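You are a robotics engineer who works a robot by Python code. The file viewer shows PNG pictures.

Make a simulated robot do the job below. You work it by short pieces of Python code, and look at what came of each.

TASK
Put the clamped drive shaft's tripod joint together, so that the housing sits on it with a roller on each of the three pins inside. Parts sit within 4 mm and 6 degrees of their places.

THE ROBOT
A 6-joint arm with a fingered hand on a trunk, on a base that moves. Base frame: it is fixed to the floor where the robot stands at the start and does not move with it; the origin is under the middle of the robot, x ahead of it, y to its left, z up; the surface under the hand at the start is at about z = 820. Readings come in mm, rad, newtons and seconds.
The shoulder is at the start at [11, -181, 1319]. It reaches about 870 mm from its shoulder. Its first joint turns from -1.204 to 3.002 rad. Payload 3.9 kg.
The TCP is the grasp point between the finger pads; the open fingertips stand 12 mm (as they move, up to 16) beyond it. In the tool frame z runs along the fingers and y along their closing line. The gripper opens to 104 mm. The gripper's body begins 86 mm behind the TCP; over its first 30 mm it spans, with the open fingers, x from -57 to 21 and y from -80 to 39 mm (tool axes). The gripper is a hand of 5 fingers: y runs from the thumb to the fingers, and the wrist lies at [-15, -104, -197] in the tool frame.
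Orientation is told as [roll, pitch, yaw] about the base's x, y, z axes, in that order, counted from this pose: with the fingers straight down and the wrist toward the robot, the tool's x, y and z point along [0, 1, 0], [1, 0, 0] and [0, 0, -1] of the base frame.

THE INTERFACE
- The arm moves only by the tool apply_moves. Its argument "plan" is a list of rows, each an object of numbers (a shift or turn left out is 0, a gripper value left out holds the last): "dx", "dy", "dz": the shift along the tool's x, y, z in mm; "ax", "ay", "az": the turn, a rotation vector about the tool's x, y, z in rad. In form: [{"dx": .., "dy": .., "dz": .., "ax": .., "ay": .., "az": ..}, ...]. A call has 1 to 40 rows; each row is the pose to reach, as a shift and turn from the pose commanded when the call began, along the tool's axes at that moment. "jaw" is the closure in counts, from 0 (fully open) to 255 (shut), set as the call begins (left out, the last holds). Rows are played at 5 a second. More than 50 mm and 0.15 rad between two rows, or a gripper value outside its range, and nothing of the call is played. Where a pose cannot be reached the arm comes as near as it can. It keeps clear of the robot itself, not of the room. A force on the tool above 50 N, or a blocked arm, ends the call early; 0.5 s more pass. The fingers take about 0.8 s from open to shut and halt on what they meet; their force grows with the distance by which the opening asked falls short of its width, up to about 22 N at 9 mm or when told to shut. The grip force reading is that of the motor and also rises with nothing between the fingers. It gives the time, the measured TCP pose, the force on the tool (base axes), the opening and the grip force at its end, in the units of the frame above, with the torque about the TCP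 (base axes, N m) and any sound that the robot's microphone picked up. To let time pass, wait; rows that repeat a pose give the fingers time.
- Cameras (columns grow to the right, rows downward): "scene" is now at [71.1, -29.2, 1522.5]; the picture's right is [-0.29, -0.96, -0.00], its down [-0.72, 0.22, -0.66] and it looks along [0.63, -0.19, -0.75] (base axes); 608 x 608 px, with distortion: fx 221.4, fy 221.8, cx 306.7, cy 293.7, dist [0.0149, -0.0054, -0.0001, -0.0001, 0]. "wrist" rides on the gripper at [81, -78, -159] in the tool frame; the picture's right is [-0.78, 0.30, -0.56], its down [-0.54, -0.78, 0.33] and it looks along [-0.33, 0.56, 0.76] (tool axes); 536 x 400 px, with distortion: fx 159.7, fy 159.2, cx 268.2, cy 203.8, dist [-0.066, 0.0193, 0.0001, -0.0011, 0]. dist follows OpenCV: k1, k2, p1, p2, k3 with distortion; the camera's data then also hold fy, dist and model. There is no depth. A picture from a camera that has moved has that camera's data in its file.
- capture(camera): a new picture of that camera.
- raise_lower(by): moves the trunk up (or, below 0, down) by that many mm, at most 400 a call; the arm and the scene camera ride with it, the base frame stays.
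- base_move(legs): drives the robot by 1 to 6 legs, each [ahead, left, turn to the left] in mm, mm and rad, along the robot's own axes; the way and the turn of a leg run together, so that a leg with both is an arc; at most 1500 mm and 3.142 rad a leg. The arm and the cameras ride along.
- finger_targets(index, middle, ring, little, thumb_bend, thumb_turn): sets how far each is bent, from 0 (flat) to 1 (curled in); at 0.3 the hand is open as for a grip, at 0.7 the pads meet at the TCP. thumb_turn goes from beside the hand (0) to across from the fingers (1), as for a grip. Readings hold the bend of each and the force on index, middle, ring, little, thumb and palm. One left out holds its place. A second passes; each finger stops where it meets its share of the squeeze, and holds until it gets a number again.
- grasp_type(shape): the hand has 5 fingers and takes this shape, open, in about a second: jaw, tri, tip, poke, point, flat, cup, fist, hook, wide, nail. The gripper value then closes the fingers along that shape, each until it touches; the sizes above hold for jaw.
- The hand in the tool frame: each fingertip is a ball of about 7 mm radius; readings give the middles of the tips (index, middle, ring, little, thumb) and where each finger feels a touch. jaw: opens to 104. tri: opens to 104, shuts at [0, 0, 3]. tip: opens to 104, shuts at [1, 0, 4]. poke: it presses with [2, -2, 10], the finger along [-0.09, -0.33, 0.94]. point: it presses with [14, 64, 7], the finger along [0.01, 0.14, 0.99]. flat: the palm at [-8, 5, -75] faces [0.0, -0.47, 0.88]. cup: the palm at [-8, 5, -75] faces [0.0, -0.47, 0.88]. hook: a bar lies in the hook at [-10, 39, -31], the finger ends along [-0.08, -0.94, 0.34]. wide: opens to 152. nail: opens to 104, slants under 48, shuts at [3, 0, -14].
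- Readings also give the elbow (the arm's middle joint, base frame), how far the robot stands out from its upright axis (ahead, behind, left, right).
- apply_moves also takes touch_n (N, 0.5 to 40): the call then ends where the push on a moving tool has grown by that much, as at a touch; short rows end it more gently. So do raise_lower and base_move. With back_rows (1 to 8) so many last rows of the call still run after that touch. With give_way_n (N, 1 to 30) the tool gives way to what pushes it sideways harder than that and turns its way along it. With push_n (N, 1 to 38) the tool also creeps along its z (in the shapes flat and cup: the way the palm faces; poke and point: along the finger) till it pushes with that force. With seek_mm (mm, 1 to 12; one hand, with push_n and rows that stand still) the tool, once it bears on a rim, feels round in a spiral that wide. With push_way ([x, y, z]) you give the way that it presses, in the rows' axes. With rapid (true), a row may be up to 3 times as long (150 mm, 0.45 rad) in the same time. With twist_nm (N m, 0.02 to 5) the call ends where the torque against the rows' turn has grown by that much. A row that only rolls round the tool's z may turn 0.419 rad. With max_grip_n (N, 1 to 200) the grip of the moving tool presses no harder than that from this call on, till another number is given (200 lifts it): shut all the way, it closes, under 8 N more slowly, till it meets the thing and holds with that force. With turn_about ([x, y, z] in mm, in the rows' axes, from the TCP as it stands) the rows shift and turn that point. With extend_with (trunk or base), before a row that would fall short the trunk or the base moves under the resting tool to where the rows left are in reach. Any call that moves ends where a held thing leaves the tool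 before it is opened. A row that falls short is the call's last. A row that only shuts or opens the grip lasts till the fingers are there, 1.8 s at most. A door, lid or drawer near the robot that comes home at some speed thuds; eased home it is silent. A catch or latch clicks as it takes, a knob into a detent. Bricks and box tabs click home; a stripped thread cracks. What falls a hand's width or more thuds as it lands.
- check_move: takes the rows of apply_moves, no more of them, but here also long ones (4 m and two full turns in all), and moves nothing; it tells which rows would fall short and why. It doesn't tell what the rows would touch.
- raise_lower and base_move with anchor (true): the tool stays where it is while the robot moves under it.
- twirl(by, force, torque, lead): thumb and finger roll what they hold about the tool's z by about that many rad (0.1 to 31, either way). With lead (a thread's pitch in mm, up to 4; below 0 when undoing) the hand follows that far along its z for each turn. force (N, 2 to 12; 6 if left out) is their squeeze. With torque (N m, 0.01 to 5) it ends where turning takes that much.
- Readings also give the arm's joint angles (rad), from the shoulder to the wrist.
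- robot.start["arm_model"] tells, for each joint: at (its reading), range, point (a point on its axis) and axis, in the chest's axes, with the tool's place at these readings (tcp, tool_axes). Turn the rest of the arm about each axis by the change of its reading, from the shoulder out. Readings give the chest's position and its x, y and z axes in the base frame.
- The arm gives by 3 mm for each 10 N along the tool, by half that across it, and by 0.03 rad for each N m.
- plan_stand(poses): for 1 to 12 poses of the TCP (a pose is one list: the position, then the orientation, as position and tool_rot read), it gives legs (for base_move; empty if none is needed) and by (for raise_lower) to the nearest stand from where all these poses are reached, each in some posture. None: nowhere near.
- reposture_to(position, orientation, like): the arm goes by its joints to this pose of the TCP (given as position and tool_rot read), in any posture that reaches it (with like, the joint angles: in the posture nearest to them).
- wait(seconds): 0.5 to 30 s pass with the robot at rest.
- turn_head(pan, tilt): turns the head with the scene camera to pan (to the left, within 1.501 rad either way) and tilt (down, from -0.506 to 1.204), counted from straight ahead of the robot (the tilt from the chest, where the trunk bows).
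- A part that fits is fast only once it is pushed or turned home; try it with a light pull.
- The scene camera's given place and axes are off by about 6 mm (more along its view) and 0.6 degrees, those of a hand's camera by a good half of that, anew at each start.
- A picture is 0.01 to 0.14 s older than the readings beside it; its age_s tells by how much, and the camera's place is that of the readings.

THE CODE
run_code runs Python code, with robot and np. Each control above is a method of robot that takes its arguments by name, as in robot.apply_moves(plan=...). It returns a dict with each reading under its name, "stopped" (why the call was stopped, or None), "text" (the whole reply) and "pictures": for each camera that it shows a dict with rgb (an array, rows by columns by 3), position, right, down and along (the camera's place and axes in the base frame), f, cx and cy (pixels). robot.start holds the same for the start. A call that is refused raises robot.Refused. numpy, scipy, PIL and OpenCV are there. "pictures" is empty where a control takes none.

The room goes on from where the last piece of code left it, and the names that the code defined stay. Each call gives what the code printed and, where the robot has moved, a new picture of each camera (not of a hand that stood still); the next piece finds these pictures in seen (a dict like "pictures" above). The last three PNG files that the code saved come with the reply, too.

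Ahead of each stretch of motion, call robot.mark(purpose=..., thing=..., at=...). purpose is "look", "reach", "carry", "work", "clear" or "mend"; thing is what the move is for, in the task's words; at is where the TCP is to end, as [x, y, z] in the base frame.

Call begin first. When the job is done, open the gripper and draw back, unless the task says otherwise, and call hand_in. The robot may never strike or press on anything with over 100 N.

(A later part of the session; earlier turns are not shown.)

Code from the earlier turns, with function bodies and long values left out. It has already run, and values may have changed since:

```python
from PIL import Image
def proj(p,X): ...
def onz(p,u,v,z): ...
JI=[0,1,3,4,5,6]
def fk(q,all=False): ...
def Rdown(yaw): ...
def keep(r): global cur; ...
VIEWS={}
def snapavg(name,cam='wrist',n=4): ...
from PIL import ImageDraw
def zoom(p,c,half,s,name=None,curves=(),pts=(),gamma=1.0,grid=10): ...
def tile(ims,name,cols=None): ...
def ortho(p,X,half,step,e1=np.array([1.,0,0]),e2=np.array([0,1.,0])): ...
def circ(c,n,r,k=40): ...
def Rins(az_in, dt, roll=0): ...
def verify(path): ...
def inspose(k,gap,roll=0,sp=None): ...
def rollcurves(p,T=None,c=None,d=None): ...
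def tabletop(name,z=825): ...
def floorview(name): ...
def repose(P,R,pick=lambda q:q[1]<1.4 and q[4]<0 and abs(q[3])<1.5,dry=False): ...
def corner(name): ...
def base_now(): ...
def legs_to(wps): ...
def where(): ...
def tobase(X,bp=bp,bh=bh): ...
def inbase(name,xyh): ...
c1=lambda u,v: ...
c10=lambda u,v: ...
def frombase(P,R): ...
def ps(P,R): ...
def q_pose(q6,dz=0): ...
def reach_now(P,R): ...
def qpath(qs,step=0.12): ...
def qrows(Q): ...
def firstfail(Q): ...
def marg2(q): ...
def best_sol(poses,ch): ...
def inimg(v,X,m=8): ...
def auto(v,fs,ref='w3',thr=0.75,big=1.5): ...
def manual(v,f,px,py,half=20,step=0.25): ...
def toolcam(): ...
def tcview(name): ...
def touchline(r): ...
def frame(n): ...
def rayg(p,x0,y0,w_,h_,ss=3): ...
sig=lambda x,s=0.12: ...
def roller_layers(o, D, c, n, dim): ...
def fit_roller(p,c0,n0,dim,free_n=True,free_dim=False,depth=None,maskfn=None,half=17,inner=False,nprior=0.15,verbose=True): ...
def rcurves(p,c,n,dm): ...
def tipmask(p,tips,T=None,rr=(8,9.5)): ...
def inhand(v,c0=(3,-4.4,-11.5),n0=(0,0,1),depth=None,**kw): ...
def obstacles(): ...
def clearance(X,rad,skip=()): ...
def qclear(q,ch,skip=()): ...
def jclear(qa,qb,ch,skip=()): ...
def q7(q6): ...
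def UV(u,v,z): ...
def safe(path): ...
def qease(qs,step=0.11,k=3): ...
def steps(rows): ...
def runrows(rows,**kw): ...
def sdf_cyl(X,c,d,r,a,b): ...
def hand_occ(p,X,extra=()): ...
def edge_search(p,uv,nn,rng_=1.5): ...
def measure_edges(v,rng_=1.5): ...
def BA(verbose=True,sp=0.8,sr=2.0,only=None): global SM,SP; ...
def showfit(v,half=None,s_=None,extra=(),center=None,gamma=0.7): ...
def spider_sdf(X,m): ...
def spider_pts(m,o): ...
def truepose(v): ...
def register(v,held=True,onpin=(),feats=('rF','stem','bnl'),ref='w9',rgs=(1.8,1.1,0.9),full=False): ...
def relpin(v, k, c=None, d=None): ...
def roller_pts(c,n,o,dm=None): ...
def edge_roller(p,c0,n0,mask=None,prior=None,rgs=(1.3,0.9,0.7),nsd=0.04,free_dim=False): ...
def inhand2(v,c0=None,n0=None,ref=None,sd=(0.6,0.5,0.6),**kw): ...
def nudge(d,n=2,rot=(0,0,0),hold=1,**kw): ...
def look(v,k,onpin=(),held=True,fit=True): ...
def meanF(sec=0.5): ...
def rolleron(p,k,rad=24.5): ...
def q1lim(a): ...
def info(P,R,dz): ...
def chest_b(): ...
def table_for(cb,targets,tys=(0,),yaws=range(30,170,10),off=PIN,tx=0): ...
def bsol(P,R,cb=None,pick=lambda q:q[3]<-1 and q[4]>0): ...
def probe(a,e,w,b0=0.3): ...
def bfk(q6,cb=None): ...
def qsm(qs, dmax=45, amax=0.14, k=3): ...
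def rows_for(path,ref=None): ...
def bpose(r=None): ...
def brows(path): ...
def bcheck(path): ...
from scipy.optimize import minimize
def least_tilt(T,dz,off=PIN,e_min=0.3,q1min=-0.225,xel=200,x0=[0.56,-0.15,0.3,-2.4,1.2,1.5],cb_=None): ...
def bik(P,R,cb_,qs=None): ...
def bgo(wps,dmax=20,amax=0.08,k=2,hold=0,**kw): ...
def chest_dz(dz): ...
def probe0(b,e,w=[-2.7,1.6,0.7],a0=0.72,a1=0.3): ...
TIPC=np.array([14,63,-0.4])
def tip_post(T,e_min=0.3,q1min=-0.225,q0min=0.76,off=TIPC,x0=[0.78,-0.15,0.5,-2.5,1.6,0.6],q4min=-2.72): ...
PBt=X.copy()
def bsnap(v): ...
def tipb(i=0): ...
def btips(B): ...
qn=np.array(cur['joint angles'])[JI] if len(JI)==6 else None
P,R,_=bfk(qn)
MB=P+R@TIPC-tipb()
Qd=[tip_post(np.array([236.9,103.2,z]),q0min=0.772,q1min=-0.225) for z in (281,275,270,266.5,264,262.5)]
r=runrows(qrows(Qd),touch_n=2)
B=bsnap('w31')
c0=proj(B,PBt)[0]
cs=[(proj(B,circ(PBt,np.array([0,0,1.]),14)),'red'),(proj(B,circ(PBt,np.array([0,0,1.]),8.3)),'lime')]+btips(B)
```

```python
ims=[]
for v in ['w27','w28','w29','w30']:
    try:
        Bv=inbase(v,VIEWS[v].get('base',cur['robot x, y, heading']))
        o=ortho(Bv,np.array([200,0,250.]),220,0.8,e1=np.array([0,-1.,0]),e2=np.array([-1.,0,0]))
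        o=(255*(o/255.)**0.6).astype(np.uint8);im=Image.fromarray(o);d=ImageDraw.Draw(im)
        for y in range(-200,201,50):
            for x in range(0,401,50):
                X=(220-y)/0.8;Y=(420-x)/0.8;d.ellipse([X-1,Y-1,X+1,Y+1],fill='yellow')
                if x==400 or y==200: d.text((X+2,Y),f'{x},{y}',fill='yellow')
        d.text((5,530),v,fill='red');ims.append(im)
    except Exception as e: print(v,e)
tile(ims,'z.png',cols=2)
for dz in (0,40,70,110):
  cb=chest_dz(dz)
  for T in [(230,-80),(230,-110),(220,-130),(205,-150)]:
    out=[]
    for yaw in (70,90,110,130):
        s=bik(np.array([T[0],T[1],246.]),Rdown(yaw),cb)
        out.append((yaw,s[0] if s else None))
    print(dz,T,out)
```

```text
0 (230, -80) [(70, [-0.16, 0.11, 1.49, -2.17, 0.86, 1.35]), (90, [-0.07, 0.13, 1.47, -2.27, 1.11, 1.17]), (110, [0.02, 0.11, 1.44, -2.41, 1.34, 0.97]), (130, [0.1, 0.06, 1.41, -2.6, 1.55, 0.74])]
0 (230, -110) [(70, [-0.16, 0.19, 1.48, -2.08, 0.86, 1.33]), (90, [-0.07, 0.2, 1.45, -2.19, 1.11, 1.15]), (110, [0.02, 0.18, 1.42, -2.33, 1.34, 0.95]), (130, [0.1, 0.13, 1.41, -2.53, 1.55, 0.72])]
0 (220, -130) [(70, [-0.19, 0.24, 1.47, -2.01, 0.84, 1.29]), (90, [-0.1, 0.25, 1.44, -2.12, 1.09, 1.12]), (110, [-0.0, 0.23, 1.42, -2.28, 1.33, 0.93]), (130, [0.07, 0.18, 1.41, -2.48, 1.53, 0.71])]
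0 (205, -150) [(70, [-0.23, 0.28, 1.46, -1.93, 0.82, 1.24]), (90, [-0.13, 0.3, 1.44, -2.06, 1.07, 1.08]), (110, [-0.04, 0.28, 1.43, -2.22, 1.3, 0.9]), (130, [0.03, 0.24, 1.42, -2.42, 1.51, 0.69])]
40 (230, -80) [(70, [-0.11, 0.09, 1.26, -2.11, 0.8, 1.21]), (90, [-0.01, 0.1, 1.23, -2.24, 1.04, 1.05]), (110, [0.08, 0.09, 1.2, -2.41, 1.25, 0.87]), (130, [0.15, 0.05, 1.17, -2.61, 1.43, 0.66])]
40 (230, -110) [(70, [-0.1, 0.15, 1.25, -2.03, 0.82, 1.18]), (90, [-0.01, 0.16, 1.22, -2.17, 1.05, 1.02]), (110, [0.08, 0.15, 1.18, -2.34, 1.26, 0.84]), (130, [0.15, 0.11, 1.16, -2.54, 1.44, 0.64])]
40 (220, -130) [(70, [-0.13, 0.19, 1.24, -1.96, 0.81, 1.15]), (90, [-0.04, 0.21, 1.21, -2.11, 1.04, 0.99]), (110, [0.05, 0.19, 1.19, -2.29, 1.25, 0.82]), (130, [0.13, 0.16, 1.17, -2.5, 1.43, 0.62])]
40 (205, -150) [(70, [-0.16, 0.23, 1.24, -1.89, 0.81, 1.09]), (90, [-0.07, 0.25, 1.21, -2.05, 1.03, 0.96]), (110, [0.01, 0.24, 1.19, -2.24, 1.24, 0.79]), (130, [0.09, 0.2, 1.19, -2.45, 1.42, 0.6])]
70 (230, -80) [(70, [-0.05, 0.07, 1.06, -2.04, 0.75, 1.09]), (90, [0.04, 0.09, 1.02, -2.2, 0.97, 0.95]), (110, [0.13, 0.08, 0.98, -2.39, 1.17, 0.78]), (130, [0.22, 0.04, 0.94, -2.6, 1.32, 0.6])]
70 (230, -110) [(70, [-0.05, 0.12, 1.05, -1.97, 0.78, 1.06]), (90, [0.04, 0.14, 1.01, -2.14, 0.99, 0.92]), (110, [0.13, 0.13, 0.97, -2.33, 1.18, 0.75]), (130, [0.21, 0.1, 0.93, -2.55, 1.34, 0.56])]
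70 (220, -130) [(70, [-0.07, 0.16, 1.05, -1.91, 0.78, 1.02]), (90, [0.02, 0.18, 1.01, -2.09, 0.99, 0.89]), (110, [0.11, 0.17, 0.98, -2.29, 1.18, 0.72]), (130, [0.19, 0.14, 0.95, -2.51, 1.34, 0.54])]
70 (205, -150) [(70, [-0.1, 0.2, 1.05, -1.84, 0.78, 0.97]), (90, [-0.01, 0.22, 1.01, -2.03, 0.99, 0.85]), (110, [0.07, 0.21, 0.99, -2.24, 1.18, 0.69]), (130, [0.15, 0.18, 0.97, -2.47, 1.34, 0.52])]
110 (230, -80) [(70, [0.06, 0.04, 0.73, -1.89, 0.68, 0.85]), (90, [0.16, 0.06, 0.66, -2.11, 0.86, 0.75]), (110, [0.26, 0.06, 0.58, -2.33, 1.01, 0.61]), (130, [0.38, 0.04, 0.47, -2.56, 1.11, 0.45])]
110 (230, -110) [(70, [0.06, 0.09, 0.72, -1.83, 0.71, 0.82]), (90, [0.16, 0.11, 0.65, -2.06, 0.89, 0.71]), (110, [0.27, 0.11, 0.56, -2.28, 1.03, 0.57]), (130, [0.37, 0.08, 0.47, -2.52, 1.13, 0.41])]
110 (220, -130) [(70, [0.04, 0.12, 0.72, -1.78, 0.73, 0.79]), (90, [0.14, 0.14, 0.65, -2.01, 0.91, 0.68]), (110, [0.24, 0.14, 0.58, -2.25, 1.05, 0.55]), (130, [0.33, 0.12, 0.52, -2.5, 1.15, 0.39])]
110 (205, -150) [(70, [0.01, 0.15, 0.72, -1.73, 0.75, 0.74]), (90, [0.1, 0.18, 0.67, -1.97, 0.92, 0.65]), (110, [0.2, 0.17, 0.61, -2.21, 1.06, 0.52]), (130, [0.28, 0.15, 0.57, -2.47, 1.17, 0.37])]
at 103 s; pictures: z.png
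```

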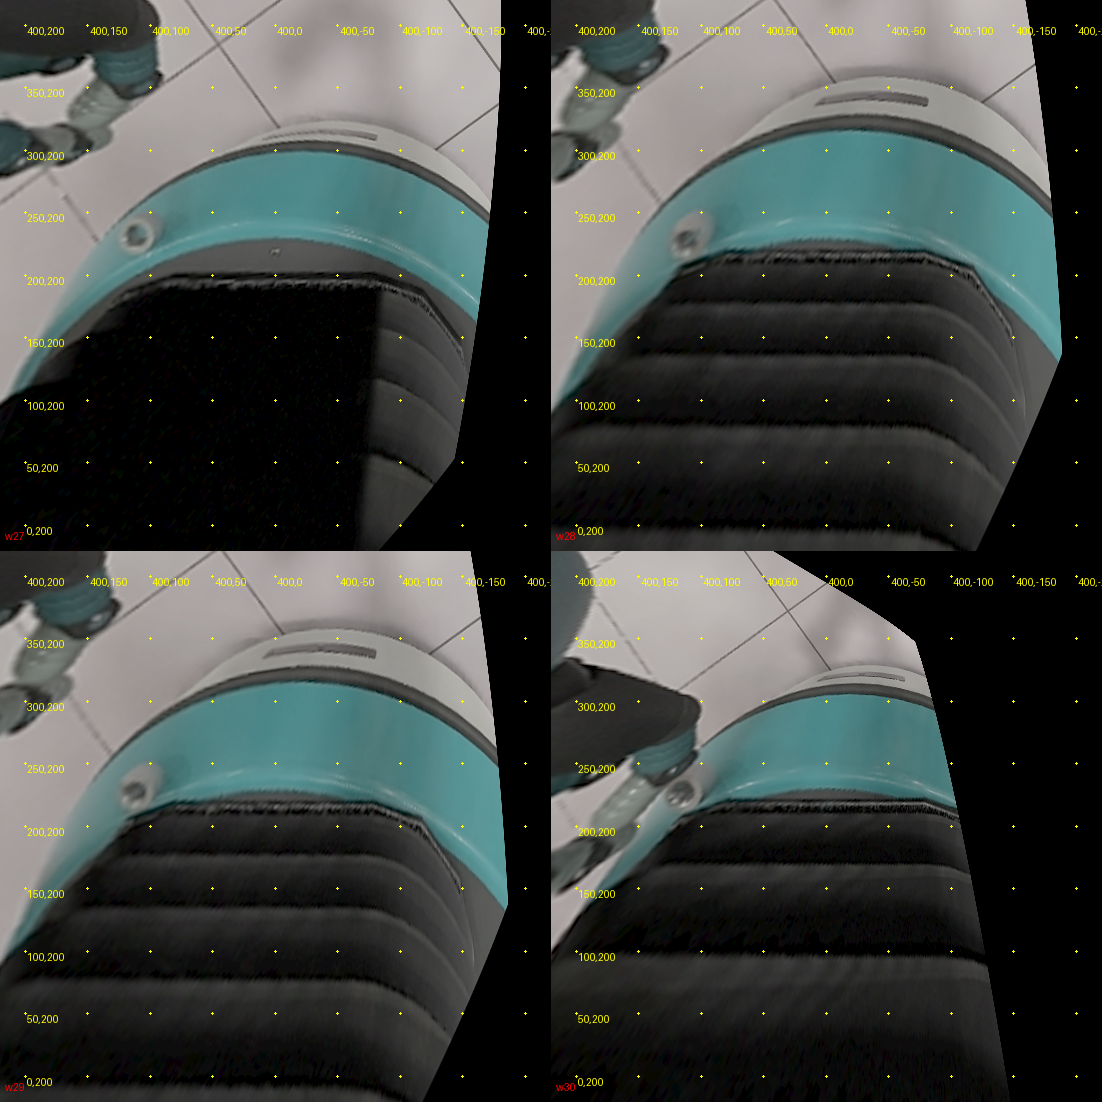

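```python
qn=np.array(cur['joint angles'])[JI];P,R,_=bfk(qn);MB=P+R@TIPC-tipb()
Qd=[tip_post(np.array([x,y,263.0]),q0min=0.768,q1min=-0.225,q4min=-2.724) for x,y in [(238,99),(237.5,93),(237,85),(236.5,77),(236,69),(235.5,62)]]
r=runrows(qrows(Qd),touch_n=4)
print(tipb(),'out of reach' in r['text'])
B=bsnap('w32');Pn=np.r_[tipb()[:2],259.3];c0=proj(B,Pn)[0]
cs=[(proj(B,circ(Pn,np.array([0,0,1.]),14)),'red'),(proj(B,circ(Pn,np.array([0,0,1.]),8.3)),'lime')]+btips(B)
tile([zoom(B,c0,25,14,curves=cs,gamma=0.7),zoom(B,c0,25,14,gamma=0.7)],'z.png')
```

```text
[238.  99. 263.] [0.768, -0.197, 0.346, -2.724, 1.508, 0.566] yaw 144 z [-0.29  0.17 -0.94] tcp [292.  77. 241.]
[237.5  93.  263. ] [0.768, -0.189, 0.348, -2.724, 1.519, 0.557] yaw 145 z [-0.3   0.17 -0.94] tcp [292.  71. 241.]
[237.  85. 263.] [0.768, -0.178, 0.35, -2.724, 1.534, 0.545] yaw 145 z [-0.31  0.17 -0.94] tcp [292.  64. 241.]
[236.5  77.  263. ] [0.768, -0.167, 0.351, -2.724, 1.549, 0.533] yaw 145 z [-0.31  0.17 -0.93] tcp [291.  56. 240.]
[236.  69. 263.] [0.768, -0.156, 0.353, -2.724, 1.562, 0.521] yaw 146 z [-0.32  0.17 -0.93] tcp [291.  49. 240.]
[235.5  62.  263. ] [0.768, -0.146, 0.354, -2.724, 1.574, 0.51] yaw 146 z [-0.32  0.17 -0.93] tcp [290.  42. 240.]
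(np.float64(7.5), np.float64(0.011), 6)
stopped: None | clock: 105.7 | position: [15.9, 221.2, 240.5] | tool_rot: [0.038, -0.375, 2.372] | contact_force: [-0.1, 0.2, 1.5] | wrist_torque: [0.01, 0.05, -0.04] | gripper_width: 0.0 | finger_force: 0.0 | fingertips: [[13.9, 62.8, -0.4], [-10.1, -6.9, -56.5], [-25.3, -9.9, -62.4], [-36.8, -10.6, -66.9], [17.6, 31.0, -27.4]] | finger forces: [1.3, 0.1, 0.0, 0.0, 0.0, 0.0] | joint angles: [0.764, -0.148, 0.0, 0.363, -2.723, 1.581, 0.513] | robot x, y, heading: [-277.6, 231.1, -0.179] | chest position: [-196.6, 216.2, 923.7]
['gripper_width: 0.0', 'finger_force: 0.0', 'finger forces: [1.3, 0.1, 0.0, 0.0, 0.0, 0.0]', 'fingertips: [[13.9, 62.8, -0.4], [-10.1, -6.9, -56.5], [-25.3, -9.9, -62.4], [-36.8, -10.6, -66.9], [17.6, 31.0, -27.4]]', 'touch: [[17.3, 58.8, 3.9], -, -, -, -]']
[234.592  63.341 264.365] False
at 106 s; pictures: scene, wrist, z.png
```

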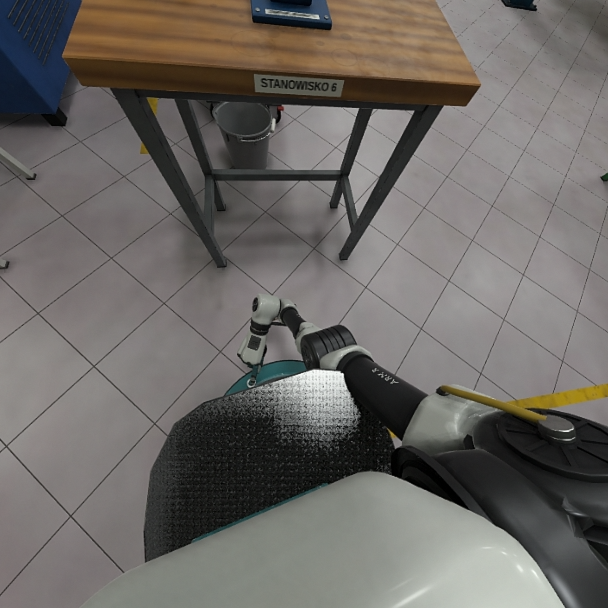

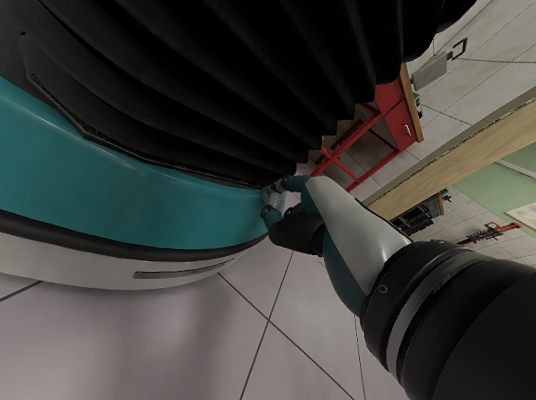

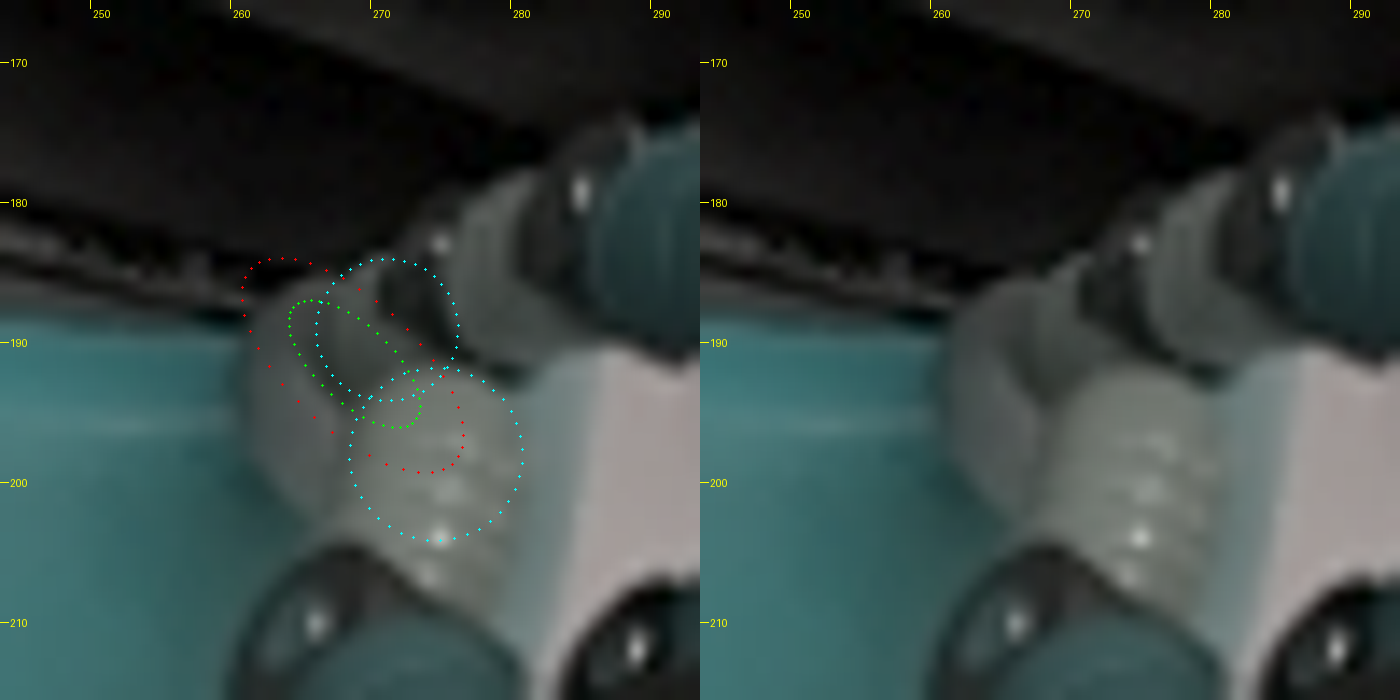

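```python
def qrows2(Q,qref):
    return rows_for([fk(q7(q)) for q in Q],ref=fk(q7(qref)))
qlast=Qd[-1]
import io,contextlib
ys=np.r_[57,49,np.linspace(39,-95,14),-102,-107,-110]
with contextlib.redirect_stdout(io.StringIO()):
    Qd=[tip_post(np.array([np.interp(-y,[-62,0,110],[235.5,233,231.5]),y,262.7]),q0min=0.768,q1min=-0.225,q4min=-2.724) for y in ys]
print(np.round(Qd[-1],3))
xm=frombase(np.array([231.5,-110,263.]),np.eye(3))[0]
robot.mark(purpose='mend', thing='dropped roller on the base deck', at=[float(t) for t in xm])
r=runrows(qrows2(Qd,qlast),touch_n=5)
print(tipb(),'out of reach' in r['text'])
B=bsnap('w33');Pn=np.r_[tipb()[:2],259.3];c0=proj(B,Pn)[0]
cs=[(proj(B,circ(Pn,np.array([0,0,1.]),14)),'red'),(proj(B,circ(Pn,np.array([0,0,1.]),8.3)),'lime')]+btips(B)
tile([zoom(B,c0,25,14,curves=cs,gamma=0.7),zoom(B,c0,25,14,gamma=0.7)],'z.png')
```

```text
[ 0.768  0.103  0.372 -2.724  1.763  0.269]
(np.float64(10.2), np.float64(0.01), 19)
stopped: None | clock: 113.0 | position: [-18.2, 57.6, 236.0] | tool_rot: [0.063, -0.426, 2.45] | contact_force: [0.5, 0.0, -0.2] | wrist_torque: [0.01, 0.01, 0.01] | gripper_width: 96.0 | finger_force: 0.0 | fingertips: [[12.8, 62.5, -0.7], [-10.1, -6.9, -56.5], [-25.3, -9.9, -62.4], [-36.8, -10.6, -66.9], [17.6, 31.0, -27.4]] | finger forces: [0.0, 0.1, 0.0, 0.0, 0.1, 0.1] | joint angles: [0.761, 0.101, 0.0, 0.387, -2.719, 1.772, 0.276] | robot x, y, heading: [-277.6, 231.1, -0.179] | chest position: [-196.7, 216.1, 924.5]
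['gripper_width: 96.0', 'finger_force: 0.0', 'finger forces: [0.0, 0.1, 0.0, 0.0, 0.1, 0.1]', 'fingertips: [[12.8, 62.5, -0.7], [-10.1, -6.9, -56.5], [-25.3, -9.9, -62.4], [-36.8, -10.6, -66.9], [17.6, 31.0, -27.4]]']
[ 230.845 -108.029  263.197] False
at 113 s; pictures: scene, wrist, z.png
```

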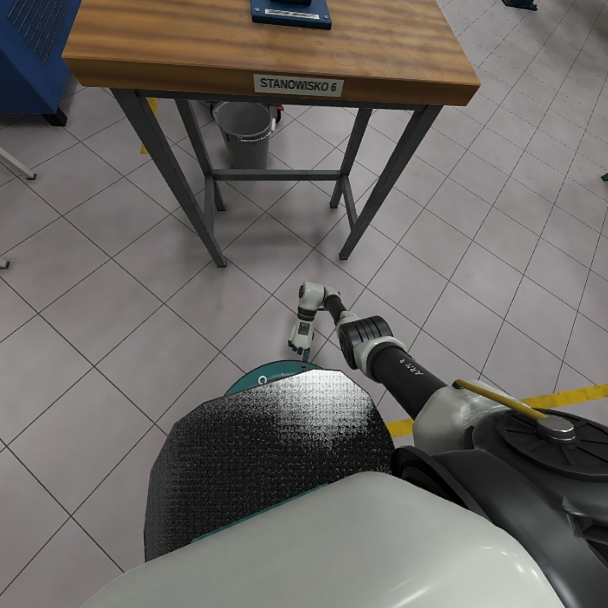

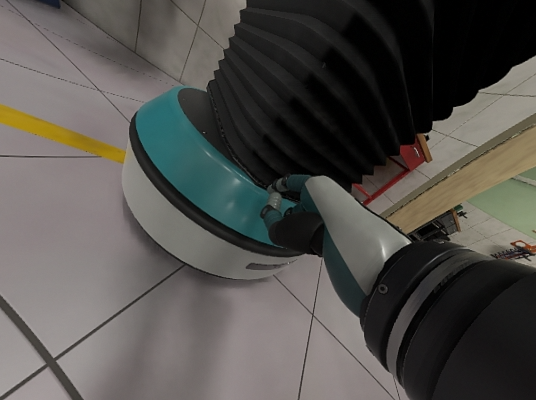

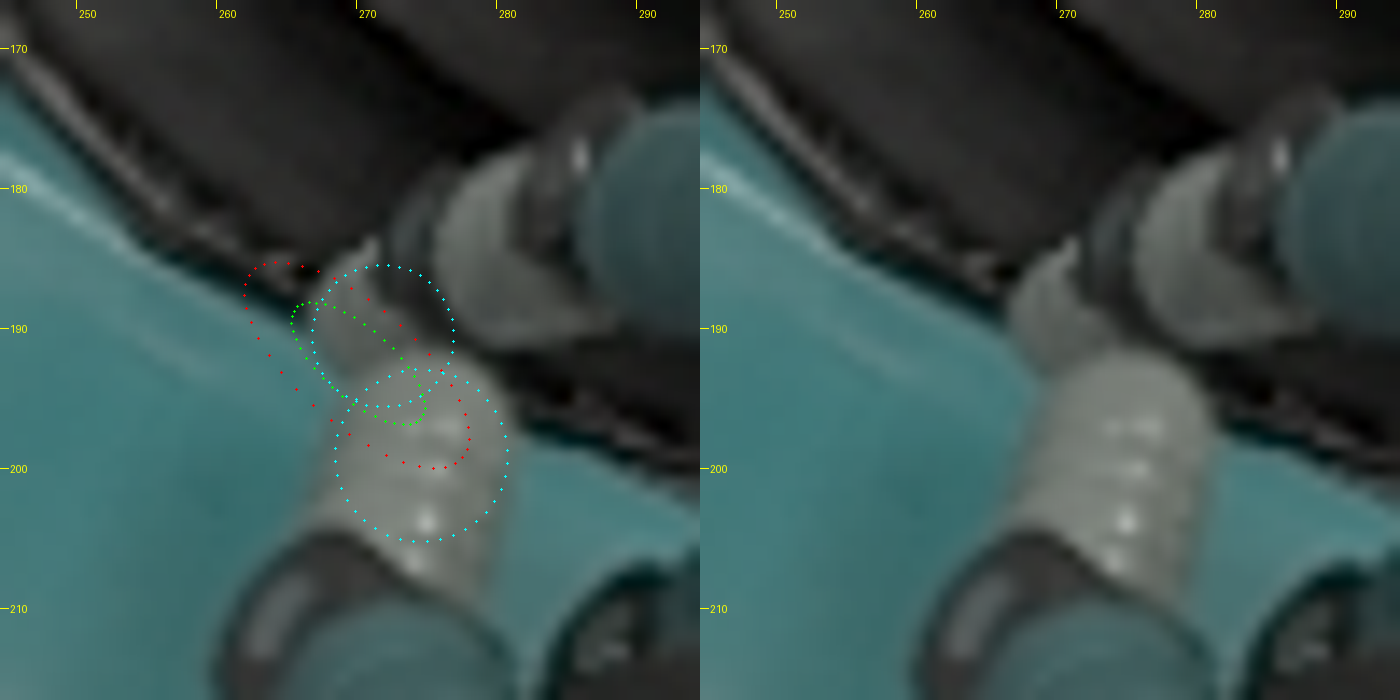

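```python
print(r['text'])
S=bsnap('s33')
for nm,Sv in (('s33',S),('s28',inbase('s28',VIEWS['s28'].get('base',cur['robot x, y, heading'])))):
    print(nm,proj(Sv,PBt), Sv['position'].round(1))
tile([zoom(S,(262,380),24,15,gamma=0.8),zoom(inbase('s28',VIEWS['s28'].get('base',cur['robot x, y, heading'])),(243,385),24,15,gamma=0.8)],'z.png')
```

```text
clock: 113.0
position: [-18.2, 57.6, 236.0]
tool_rot: [0.063, -0.426, 2.45]
contact_force: [0.5, 0.0, -0.2]
wrist_torque: [0.01, 0.01, 0.01]
gripper_width: 96.0
finger_force: 0.0
shape: point
bend: [0.29, 1.0, 1.0, 1.0, 0.99, 0.88]
finger forces: [0.0, 0.1, 0.0, 0.0, 0.1, 0.1]
fingertips: [[12.8, 62.5, -0.7], [-10.1, -6.9, -56.5], [-25.3, -9.9, -62.4], [-36.8, -10.6, -66.9], [17.6, 31.0, -27.4]]
joint angles: [0.761, 0.101, 0.0, 0.387, -2.719, 1.772, 0.276]
elbow: [-71.8, -21.7, 611.0]
joints allow a turn about the tool's z of: [0.524, -0.175]
trunk travel left (down, up): [-53.0, 404.0]
robot x, y, heading: [-277.6, 231.1, -0.179]
stands out: [510.0, 320.0, 291.0, 294.0]
chest position: [-196.7, 216.1, 924.5]
chest axes: [[0.8956, -0.1628, -0.4141], [0.1798, 0.9837, 0.002], [0.407, -0.0763, 0.9102]]
head pan, tilt: [-0.298, 0.845]
s33 [[338.14  214.357]] [ 370.1 -244.9  352.2]
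s28 [[240.439 386.287]] [ 254.2  -31.5 1067. ]
at 113 s; pictures: z.png
```

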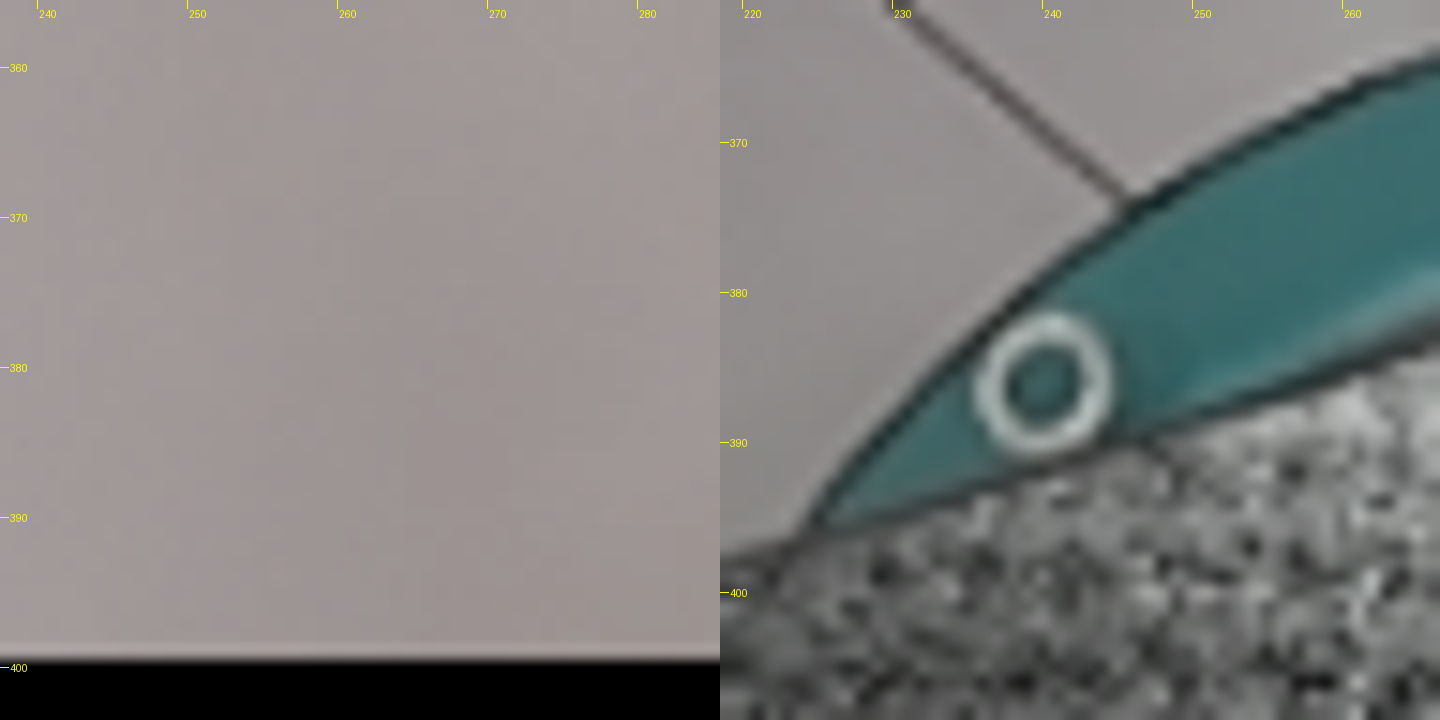

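```python
def ssnap(v):
    snapavg(v,'scene');VIEWS[v]['base']=cur['robot x, y, heading'];return inbase(v,VIEWS[v]['base'])
S=ssnap('s33')
tile([zoom(S,(262,380),24,15,gamma=0.8),zoom(S,(270,375),60,6,gamma=0.8)],'z.png')
def ringfit(Sv,c,rad=3.7):
    g=Sv['rgb'].astype(float)[...,0]
    from scipy.ndimage import map_coordinates
    th=np.linspace(0,2*np.pi,48,endpoint=False)
    f=lambda x:-map_coordinates(g,[x[1]+x[2]*np.sin(th),x[0]+x[2]*np.cos(th)],order=3).mean()
    s=minimize(f,[c[0],c[1],rad],method='Nelder-Mead',options=dict(initial_simplex=np.array([c[0],c[1],rad])+np.r_[np.zeros((1,3)),np.eye(3)*0.5]));return s.x
S28=inbase('s28',VIEWS['s28'].get('base',cur['robot x, y, heading']))
a=ringfit(S28,(240.2,386));b=ringfit(S,(262.5,380.5));print(a,b)
pa=onz(S28,a[0],a[1],259.3);pb=onz(S,b[0],b[1],259.3);print(pa,pb,PBt+pb-pa)
```

```text
[240.115 386.191   3.669] [262.06  379.698   3.481]
[237.369 103.726 259.3  ] [234.291  31.058 259.3  ] [233.706  30.116 259.345]
at 113 s; pictures: z.png
```

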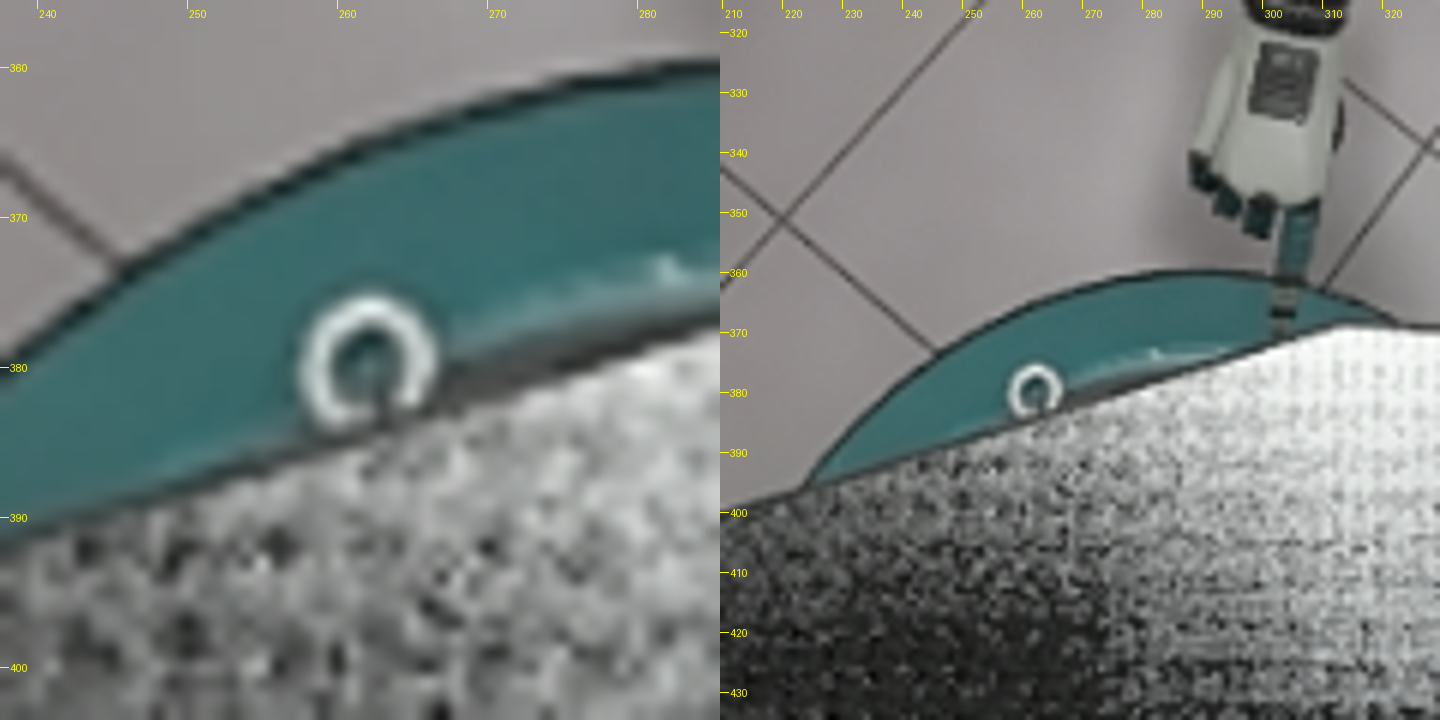

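```python
PBt=np.array([233.7,30.1,259.3])
qlast=Qd[-1]
OFFT=np.array(cur['fingertips'][0])
def tp(T,**kw):
    with contextlib.redirect_stdout(io.StringIO()):
        return tip_post(np.array(T,float),q0min=0.768,q1min=-0.225,q4min=-2.724,**kw)
Qd=[tp(T) for T in [(231.5,-104,266),(232,-88,272),(232.5,-62,277),(233,-32,279),(233.5,-2,279),(234,18,277),(234.3,28,275),(234.3,30.1,273)]]
xm=frombase(np.array([233.7,30,273.]),np.eye(3))[0]
robot.mark(purpose='mend', thing='dropped roller on the base deck', at=[float(t) for t in xm])
r=runrows(qrows2(Qd,qlast));qlast=Qd[-1]
print(tipb(),'out of reach' in r['text'])
B=bsnap('w34');Pn=PBt;c0=proj(B,Pn)[0]
cs=[(proj(B,circ(Pn,np.array([0,0,1.]),14)),'red'),(proj(B,circ(Pn,np.array([0,0,1.]),8.3)),'lime')]+btips(B)
tile([zoom(B,c0,25,14,curves=cs,gamma=0.7),zoom(B,c0,25,14,gamma=0.7)],'z.png')
```

```text
(np.float64(29.7), np.float64(0.021), 8)
stopped: None | clock: 115.1 | position: [9.5, 190.8, 244.9] | tool_rot: [0.051, -0.418, 2.405] | contact_force: [1.2, -0.2, 0.6] | wrist_torque: [0.04, 0.0, 0.01] | gripper_width: 96.0 | finger_force: 0.0 | fingertips: [[12.8, 62.5, -0.7], [-10.1, -6.9, -56.5], [-25.3, -9.9, -62.4], [-36.8, -10.6, -66.9], [17.6, 31.0, -27.4]] | finger forces: [0.0, 0.0, 0.1, 0.1, 0.0, 0.0] | joint angles: [0.777, -0.105, 0.0, 0.361, -2.723, 1.66, 0.469] | robot x, y, heading: [-277.6, 231.1, -0.179] | chest position: [-196.0, 217.8, 924.1]
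['gripper_width: 96.0', 'finger_force: 0.0', 'finger forces: [0.0, 0.0, 0.1, 0.1, 0.0, 0.0]', 'fingertips: [[12.8, 62.5, -0.7], [-10.1, -6.9, -56.5], [-25.3, -9.9, -62.4], [-36.8, -10.6, -66.9], [17.6, 31.0, -27.4]]']
[234.941  30.578 271.506] False
at 115 s; pictures: scene, wrist, z.png
```

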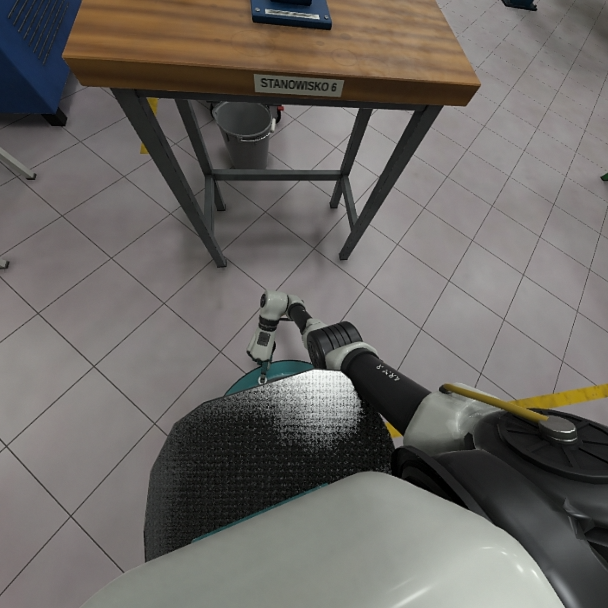

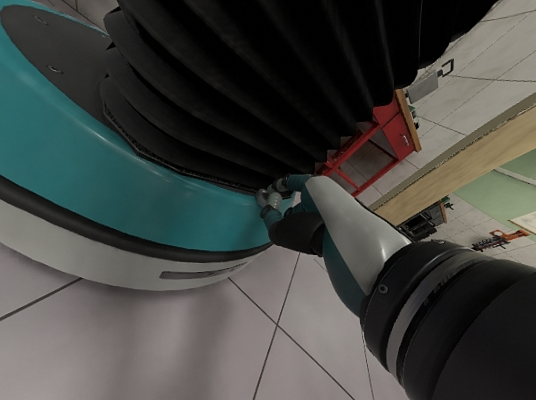

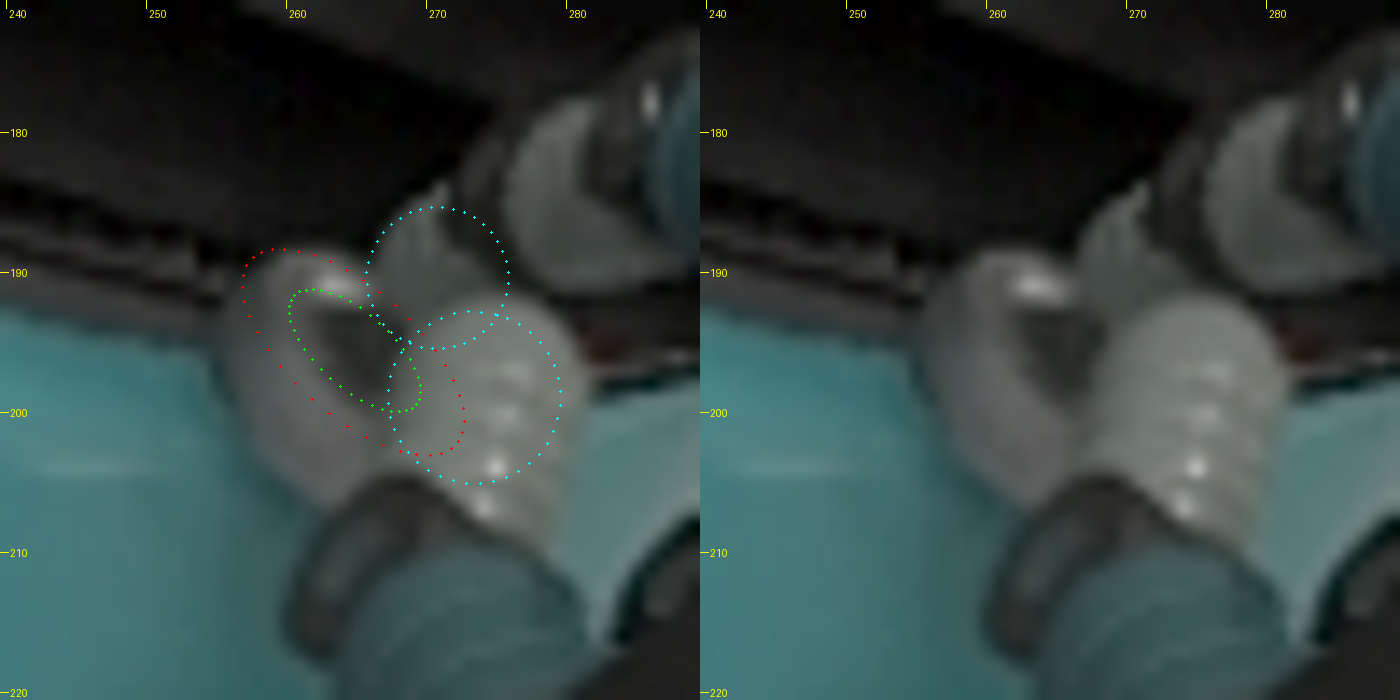

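```python
for z in (262,261,260,259,258,257):
    Q=[tp((234.0,30.0,zz)) for zz in (268,264,z)]+[tp((x,y,z)) for x,y in [(233.5,10),(233,-20),(232.5,-50),(232,-80),(231.5,-110)]]
    print(z,robot.check_move(plan=qrows2(Q,qlast))['text'].split('\n')[0][:200])
```

```text
262 every row is in reach
261 every row is in reach
260 would fall short: row 5, 6, 7 (row 5: the arm would meet the robot's body; short by 12.0 mm and 0.017 rad; another posture of the arm reaches the last pose; with extend_with the robot looks for a plac
259 would fall short: row 4, 5, 6, 7, 8 (row 4: the arm would meet the robot's body; short by 13.0 mm and 0.017 rad; no clear posture reaches the last pose from here; it does with the base 212.0 mm ahead 
258 would fall short: row 4, 5, 6, 7, 8 (row 4: the arm would meet the robot's body; short by 19.0 mm and 0.017 rad; no clear posture reaches the last pose from here; it does with the base 212.0 mm ahead 
257 would fall short: row 4, 5, 6, 7, 8 (row 4: the arm would meet the robot's body; short by 19.0 mm and 0.017 rad; no clear posture reaches the last pose from here; it does with the base 212.0 mm ahead
at 115 s; pictures: scene, wrist
```

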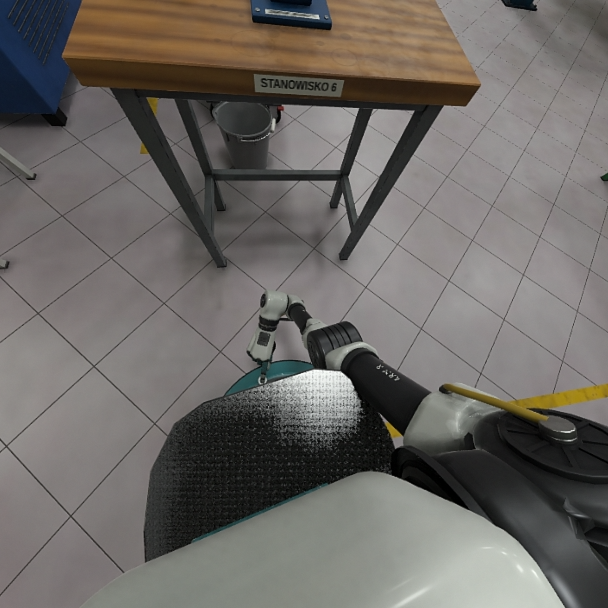

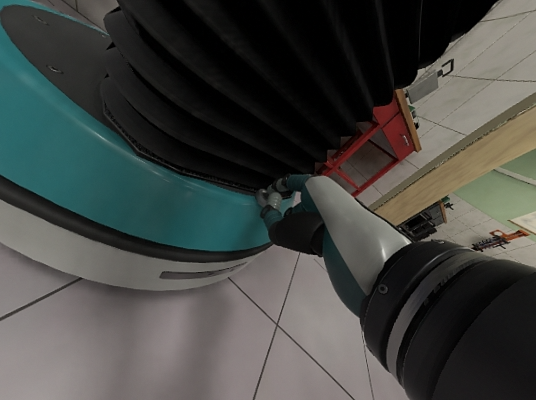

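```python
Qd=[tp(T) for T in [(234,30,269),(234,30,265),(234,30,262.5),(234,29.5,261),(234,27,260.8),(233.8,22,260.8),(233.7,15,260.8),(233.5,7,260.8),(233.3,-2,260.8),(233.2,-11,260.8),(233,-20,260.8)]]
r=runrows(qrows2(Qd,qlast),touch_n=4)
if r['stopped'] is None and 'out of reach' not in r['text']: qlast=Qd[-1]
print(tipb(),'out of reach' in r['text'])
B=bsnap('w35');Pn=np.r_[tipb()[:2],259.3];c0=proj(B,Pn)[0]
cs=[(proj(B,circ(Pn,np.array([0,0,1.]),14)),'red'),(proj(B,circ(Pn,np.array([0,0,1.]),8.3)),'lime')]+btips(B)
tile([zoom(B,c0,25,14,curves=cs,gamma=0.7),zoom(B,c0,25,14,gamma=0.7)],'z.png')
```

```text
(np.float64(8.7), np.float64(0.012), 11)
stopped: None | clock: 118.3 | position: [-1.3, 143.1, 235.8] | tool_rot: [0.052, -0.406, 2.421] | contact_force: [-0.3, 0.5, -0.3] | wrist_torque: [0.0, 0.04, 0.02] | gripper_width: 0.0 | finger_force: 0.0 | fingertips: [[13.4, 63.1, -0.1], [-10.1, -6.9, -56.5], [-25.3, -9.9, -62.4], [-36.8, -10.6, -66.9], [17.6, 31.0, -27.4]] | finger forces: [0.5, 0.1, 0.0, 0.0, 0.0, 0.0] | joint angles: [0.752, -0.031, 0.0, 0.398, -2.724, 1.695, 0.405] | robot x, y, heading: [-277.6, 231.1, -0.179] | chest position: [-196.1, 217.6, 924.1]
['gripper_width: 0.0', 'finger_force: 0.0', 'finger forces: [0.5, 0.1, 0.0, 0.0, 0.0, 0.0]', 'fingertips: [[13.4, 63.1, -0.1], [-10.1, -6.9, -56.5], [-25.3, -9.9, -62.4], [-36.8, -10.6, -66.9], [17.6, 31.0, -27.4]]', 'touch: [[17.8, 62.1, 3.8], -, -, -, -]']
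[231.253 -19.141 261.452] False
at 118 s; pictures: scene, wrist, z.png
```

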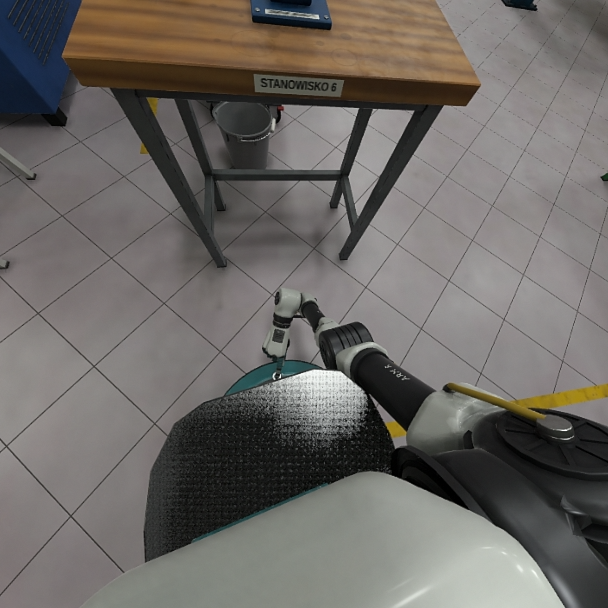

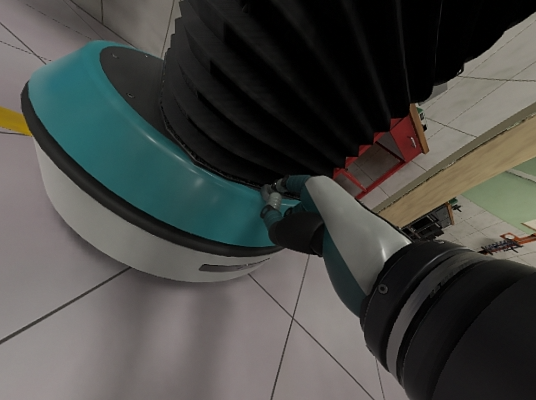

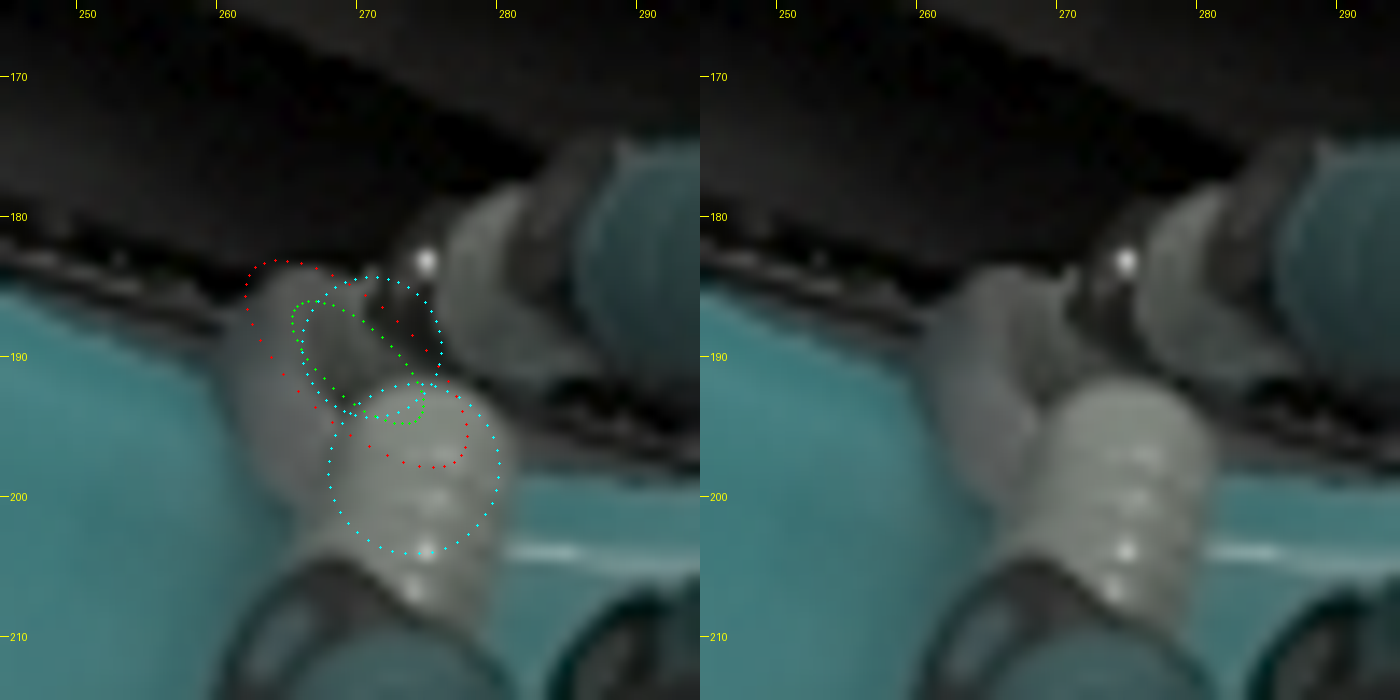

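```python
ys=[-25,-33,-43,-53,-63,-73,-83,-93,-102,-109,-113]
Qd=[tp((np.interp(-y,[20,113],[233,232]),y,260.8)) for y in ys]
xm=frombase(np.array([231.5,-112,261.]),np.eye(3))[0]
robot.mark(purpose='mend', thing='dropped roller on the base deck', at=[float(t) for t in xm])
r=runrows(qrows2(Qd,qlast),touch_n=4)
if r['stopped'] is None and 'out of reach' not in r['text']: qlast=Qd[-1]
print(tipb(),'out of reach' in r['text'])
B=bsnap('w36');Pn=np.r_[tipb()[:2],259.3];c0=proj(B,Pn)[0]
cs=[(proj(B,circ(Pn,np.array([0,0,1.]),14)),'red'),(proj(B,circ(Pn,np.array([0,0,1.]),8.3)),'lime')]+btips(B)
tile([zoom(B,c0,25,14,curves=cs,gamma=0.7),zoom(B,c0,25,14,gamma=0.7)],'z.png')
```

```text
(np.float64(9.8), np.float64(0.005), 11)
stopped: None | clock: 122.6 | position: [-18.6, 52.5, 233.5] | tool_rot: [0.062, -0.412, 2.449] | contact_force: [-0.8, -0.6, 0.9] | wrist_torque: [0.0, -0.01, -0.02] | gripper_width: 96.1 | finger_force: 0.1 | fingertips: [[14.1, 62.4, 0.3], [-10.1, -6.9, -56.5], [-25.3, -9.9, -62.4], [-36.8, -10.6, -66.9], [17.6, 31.0, -27.4]] | finger forces: [0.2, 0.1, 0.0, 0.1, 0.0, 0.0] | joint angles: [0.749, 0.11, 0.0, 0.412, -2.717, 1.772, 0.274] | robot x, y, heading: [-277.6, 231.1, -0.179] | chest position: [-196.8, 216.9, 923.6]
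['gripper_width: 96.1', 'finger_force: 0.1', 'finger forces: [0.2, 0.1, 0.0, 0.1, 0.0, 0.0]', 'fingertips: [[14.1, 62.4, 0.3], [-10.1, -6.9, -56.5], [-25.3, -9.9, -62.4], [-36.8, -10.6, -66.9], [17.6, 31.0, -27.4]]']
[ 230.136 -113.927  259.014] False
at 123 s; pictures: scene, wrist, z.png
```

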